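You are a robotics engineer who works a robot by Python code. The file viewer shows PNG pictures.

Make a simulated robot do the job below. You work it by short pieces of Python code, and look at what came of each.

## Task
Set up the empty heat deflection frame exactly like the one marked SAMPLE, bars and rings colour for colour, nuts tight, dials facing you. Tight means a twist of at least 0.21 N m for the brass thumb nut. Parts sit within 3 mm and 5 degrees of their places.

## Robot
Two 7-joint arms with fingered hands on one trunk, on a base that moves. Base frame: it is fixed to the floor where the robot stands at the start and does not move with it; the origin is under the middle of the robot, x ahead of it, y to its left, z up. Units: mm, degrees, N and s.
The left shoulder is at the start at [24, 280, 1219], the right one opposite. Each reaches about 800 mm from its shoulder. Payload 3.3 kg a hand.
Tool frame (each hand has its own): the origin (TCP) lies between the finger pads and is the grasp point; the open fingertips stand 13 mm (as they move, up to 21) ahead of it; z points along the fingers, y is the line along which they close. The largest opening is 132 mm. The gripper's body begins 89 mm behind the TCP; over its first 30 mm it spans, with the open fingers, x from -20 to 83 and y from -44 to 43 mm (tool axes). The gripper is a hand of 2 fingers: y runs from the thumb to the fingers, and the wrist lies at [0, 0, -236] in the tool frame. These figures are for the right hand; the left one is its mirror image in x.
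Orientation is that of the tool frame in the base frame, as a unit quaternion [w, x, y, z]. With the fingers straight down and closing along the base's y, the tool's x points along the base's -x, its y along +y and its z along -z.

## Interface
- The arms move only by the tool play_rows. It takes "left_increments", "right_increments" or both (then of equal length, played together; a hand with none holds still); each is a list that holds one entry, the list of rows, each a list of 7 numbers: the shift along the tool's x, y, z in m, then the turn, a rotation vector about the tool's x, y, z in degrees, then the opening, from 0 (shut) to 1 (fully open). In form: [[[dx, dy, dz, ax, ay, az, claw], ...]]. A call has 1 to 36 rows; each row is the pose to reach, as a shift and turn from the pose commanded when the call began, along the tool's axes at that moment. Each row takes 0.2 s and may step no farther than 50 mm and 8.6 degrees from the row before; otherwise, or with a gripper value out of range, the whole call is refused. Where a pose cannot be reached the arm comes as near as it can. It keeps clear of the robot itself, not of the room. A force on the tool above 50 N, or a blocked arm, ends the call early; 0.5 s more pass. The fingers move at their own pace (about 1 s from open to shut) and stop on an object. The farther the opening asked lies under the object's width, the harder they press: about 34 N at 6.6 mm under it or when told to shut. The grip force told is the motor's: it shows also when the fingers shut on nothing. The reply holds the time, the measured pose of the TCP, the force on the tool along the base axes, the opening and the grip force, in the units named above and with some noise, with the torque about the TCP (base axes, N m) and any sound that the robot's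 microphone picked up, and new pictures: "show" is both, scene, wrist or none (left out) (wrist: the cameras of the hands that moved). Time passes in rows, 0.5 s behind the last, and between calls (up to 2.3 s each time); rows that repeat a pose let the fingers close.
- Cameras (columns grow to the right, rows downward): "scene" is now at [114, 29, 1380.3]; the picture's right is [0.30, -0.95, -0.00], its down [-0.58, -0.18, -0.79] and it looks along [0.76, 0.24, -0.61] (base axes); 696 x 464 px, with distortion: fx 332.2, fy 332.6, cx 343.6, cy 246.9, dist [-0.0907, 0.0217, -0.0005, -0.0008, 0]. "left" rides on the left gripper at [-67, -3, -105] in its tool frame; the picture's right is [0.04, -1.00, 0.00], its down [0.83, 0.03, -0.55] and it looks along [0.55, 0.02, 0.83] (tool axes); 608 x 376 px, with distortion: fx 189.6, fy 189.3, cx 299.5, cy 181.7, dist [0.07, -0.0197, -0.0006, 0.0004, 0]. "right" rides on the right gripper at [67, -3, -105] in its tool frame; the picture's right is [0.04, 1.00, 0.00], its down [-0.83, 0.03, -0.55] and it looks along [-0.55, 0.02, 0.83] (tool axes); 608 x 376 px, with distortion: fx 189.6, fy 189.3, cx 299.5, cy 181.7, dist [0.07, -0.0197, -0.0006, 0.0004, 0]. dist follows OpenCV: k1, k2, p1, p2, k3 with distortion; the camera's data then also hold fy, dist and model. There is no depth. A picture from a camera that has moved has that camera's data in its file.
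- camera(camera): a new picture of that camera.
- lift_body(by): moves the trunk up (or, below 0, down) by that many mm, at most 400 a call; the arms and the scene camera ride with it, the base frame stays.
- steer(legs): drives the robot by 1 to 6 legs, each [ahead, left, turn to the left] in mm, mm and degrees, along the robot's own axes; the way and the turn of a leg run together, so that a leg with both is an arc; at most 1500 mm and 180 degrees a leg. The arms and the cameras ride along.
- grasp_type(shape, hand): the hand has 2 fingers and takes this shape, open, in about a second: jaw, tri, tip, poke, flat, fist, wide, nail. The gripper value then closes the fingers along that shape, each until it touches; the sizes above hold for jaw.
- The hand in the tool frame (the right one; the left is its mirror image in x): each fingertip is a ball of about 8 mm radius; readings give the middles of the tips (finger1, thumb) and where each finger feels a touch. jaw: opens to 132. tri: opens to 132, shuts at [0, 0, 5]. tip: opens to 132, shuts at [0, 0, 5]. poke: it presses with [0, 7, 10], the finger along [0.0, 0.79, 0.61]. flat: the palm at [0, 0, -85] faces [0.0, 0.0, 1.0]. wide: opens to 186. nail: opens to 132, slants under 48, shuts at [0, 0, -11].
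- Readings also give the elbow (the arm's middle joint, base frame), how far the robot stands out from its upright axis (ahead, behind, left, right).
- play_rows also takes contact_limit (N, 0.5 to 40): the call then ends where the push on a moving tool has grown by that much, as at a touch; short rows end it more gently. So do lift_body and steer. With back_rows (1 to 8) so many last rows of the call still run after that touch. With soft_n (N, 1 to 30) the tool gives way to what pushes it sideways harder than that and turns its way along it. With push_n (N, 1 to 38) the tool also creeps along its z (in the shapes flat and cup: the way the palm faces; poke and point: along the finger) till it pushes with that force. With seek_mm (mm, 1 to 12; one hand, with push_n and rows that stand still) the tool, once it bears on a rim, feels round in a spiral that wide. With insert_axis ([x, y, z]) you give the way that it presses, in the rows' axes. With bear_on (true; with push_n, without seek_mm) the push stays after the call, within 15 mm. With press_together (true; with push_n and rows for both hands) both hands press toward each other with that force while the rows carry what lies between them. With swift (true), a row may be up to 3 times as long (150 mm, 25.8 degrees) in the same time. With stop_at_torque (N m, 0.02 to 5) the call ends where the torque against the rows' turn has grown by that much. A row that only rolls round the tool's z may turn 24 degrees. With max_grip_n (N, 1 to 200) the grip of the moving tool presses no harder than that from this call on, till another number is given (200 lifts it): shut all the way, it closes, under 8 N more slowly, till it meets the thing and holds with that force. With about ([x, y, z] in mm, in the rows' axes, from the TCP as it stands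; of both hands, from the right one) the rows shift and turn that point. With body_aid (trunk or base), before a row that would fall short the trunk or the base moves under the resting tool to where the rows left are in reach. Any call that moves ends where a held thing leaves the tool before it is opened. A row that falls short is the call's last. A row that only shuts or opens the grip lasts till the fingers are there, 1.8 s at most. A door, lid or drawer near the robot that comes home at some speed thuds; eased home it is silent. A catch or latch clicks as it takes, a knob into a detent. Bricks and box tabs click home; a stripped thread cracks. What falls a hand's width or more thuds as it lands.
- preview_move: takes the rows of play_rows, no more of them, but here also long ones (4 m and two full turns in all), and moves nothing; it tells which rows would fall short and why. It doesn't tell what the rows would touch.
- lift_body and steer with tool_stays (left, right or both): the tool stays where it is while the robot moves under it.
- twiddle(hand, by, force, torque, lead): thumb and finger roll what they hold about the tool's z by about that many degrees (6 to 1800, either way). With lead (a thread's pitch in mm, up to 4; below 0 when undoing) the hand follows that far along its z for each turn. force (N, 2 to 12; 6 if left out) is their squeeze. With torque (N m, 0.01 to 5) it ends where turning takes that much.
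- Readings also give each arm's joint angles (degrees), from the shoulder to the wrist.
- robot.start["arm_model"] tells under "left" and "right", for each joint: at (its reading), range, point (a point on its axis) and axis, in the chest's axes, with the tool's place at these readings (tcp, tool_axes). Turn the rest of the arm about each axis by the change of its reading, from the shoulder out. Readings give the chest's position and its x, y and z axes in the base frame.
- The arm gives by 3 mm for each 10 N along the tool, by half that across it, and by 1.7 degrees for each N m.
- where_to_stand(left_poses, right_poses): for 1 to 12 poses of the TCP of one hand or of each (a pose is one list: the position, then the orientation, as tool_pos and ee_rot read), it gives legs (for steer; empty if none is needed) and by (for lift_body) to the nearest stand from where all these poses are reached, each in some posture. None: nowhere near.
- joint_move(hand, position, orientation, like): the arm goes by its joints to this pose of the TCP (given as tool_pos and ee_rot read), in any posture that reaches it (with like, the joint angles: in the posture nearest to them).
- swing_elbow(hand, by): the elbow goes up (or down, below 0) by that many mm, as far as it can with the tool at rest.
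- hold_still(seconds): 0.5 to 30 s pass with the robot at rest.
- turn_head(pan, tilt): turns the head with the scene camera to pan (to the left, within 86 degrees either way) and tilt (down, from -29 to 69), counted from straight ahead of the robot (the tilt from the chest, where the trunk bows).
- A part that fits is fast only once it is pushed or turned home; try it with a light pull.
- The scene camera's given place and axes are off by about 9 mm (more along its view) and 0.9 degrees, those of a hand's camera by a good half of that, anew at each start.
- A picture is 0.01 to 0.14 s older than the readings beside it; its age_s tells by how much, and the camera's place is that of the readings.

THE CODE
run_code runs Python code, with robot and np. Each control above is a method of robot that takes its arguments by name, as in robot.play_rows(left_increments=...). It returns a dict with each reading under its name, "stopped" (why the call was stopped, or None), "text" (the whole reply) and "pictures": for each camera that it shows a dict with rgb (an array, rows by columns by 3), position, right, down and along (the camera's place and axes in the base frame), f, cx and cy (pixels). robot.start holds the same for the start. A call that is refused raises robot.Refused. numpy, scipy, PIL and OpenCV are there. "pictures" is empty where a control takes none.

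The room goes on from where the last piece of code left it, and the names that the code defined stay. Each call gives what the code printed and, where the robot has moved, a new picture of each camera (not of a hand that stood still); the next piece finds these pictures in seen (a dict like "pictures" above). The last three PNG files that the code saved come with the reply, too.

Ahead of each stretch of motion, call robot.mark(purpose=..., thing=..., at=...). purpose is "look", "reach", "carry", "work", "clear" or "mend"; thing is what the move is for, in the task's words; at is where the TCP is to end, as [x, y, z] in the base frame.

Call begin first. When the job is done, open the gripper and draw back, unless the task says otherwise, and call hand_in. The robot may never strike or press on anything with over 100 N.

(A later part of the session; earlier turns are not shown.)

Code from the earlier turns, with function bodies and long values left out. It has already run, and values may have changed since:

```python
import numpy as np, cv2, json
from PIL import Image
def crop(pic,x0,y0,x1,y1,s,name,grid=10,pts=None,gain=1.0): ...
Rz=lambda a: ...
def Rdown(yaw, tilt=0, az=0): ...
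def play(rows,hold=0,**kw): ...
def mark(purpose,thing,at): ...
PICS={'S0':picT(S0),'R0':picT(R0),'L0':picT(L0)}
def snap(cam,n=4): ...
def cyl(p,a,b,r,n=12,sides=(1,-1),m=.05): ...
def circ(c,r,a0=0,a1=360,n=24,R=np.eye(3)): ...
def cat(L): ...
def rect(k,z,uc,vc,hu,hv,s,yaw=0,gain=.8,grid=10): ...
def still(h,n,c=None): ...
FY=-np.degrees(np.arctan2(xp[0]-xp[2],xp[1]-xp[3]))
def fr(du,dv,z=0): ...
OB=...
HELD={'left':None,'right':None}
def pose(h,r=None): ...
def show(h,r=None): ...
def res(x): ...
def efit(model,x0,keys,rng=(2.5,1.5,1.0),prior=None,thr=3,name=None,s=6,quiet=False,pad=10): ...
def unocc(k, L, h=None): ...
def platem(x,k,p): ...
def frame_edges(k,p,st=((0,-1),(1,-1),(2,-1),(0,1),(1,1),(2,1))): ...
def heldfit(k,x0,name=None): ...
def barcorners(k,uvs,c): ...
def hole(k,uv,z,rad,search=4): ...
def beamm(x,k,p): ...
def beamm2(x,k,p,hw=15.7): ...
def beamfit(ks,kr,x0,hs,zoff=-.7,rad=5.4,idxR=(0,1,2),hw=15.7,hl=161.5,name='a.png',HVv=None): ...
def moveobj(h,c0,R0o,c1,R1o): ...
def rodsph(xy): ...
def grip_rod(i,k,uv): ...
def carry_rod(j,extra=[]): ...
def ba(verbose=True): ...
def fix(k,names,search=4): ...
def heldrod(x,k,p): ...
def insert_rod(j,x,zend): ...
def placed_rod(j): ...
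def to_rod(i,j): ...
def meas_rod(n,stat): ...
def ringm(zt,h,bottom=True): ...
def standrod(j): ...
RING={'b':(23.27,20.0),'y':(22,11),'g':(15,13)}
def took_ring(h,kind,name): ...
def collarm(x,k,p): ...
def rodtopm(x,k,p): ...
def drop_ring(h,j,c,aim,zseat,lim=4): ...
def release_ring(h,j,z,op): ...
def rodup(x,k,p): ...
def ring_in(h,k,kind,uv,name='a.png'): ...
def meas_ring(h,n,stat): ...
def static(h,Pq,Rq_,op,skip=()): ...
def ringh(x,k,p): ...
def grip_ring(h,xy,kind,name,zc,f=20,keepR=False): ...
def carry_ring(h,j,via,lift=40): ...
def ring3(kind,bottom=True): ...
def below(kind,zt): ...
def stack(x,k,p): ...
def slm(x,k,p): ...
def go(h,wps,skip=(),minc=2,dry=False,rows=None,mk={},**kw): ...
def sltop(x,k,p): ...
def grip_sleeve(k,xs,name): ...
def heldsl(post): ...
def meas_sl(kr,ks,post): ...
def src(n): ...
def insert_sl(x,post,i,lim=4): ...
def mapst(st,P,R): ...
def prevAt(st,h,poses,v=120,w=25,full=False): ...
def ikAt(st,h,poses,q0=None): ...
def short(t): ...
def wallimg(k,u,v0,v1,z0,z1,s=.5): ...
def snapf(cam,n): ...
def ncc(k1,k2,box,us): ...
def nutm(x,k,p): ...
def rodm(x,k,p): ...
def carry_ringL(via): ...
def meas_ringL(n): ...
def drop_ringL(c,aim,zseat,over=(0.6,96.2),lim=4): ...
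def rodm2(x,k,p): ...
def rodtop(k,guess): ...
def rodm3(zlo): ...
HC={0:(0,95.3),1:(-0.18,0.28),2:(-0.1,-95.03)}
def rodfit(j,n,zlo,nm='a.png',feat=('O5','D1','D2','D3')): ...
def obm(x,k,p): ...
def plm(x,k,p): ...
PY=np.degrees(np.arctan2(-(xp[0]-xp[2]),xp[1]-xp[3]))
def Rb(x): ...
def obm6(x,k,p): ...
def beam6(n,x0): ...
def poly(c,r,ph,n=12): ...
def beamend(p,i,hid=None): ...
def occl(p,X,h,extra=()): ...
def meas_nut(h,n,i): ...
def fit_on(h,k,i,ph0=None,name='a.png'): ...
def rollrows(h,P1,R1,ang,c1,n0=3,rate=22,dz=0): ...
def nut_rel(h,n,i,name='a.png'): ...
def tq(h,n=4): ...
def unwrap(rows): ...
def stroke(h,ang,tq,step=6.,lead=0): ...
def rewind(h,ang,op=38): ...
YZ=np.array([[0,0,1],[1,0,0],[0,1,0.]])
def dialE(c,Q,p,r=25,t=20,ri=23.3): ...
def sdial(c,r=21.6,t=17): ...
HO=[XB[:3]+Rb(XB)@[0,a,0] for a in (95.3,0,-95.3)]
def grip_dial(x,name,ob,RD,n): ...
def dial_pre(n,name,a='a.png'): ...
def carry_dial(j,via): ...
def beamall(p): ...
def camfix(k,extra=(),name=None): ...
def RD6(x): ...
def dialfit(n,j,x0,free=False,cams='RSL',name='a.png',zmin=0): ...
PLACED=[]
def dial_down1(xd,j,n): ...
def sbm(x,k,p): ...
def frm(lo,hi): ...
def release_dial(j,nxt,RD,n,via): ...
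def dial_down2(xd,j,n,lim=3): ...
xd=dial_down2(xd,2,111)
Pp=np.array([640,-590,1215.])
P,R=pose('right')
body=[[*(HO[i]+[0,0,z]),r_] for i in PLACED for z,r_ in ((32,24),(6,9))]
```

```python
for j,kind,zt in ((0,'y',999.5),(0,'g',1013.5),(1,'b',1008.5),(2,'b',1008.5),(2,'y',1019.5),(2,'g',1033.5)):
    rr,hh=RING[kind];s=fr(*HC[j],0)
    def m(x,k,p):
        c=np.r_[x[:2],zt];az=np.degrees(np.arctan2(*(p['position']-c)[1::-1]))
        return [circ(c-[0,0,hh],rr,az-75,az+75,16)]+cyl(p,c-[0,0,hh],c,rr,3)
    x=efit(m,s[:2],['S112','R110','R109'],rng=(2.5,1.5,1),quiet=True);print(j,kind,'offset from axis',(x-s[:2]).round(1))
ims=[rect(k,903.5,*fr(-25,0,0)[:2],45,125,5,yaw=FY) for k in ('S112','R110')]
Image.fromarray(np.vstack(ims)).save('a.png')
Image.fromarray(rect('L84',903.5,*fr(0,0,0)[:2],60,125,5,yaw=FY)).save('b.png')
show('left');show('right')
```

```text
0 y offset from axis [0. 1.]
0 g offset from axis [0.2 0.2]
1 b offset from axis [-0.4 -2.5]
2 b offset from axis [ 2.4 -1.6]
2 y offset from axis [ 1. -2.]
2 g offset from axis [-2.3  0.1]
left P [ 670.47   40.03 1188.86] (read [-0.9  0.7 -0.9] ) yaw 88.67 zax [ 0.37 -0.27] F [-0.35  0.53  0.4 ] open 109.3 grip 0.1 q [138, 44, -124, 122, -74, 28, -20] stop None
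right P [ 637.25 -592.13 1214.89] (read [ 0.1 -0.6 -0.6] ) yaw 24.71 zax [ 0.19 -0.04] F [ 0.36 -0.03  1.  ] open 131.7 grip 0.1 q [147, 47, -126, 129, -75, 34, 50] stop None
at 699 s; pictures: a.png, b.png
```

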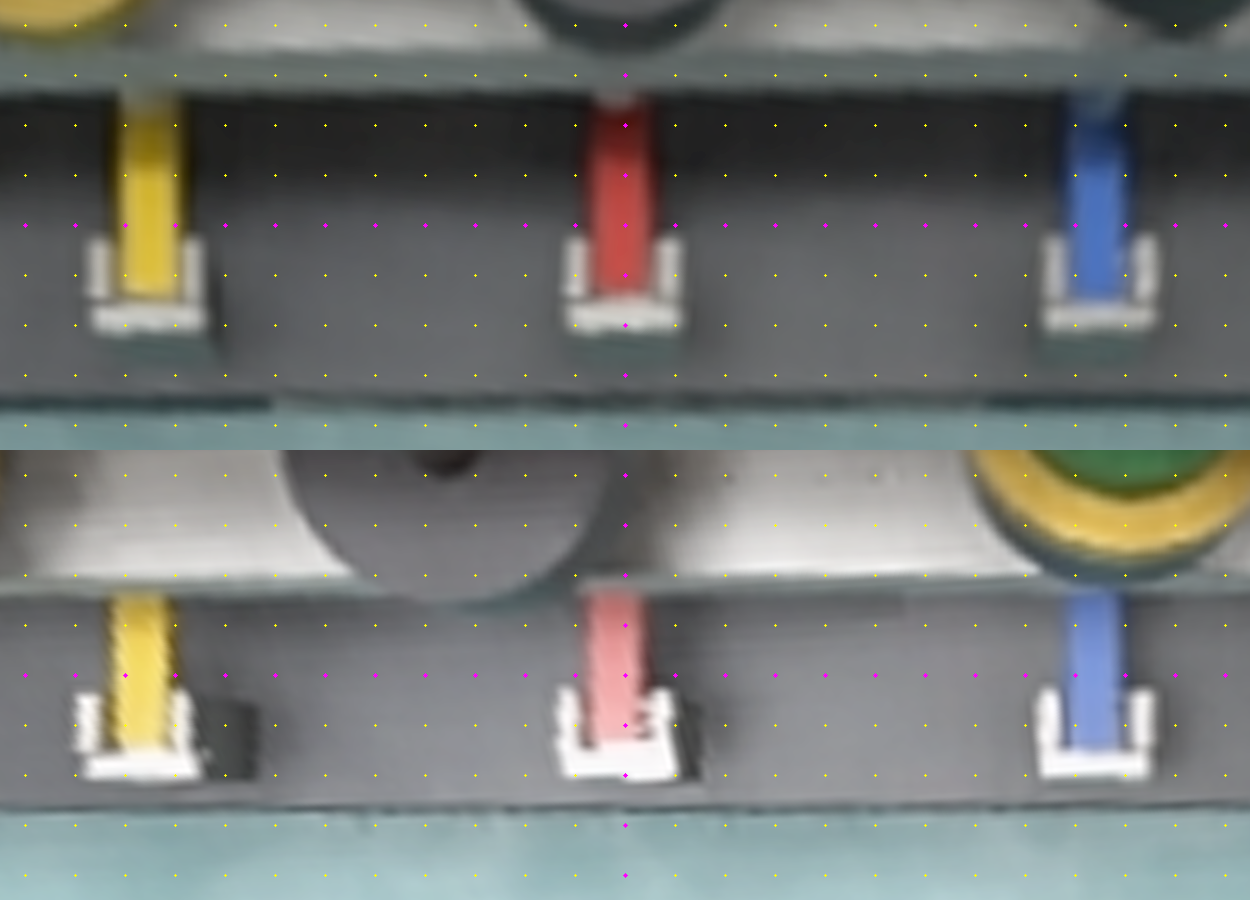

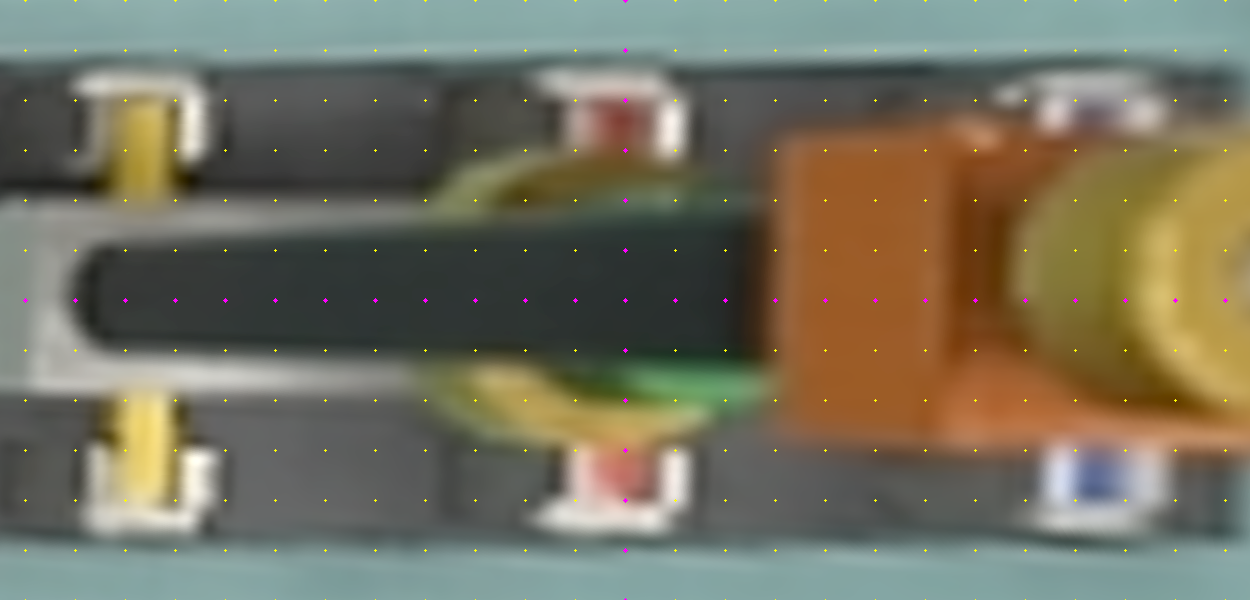

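Request:
hand_in()

```text
Handed in.
```

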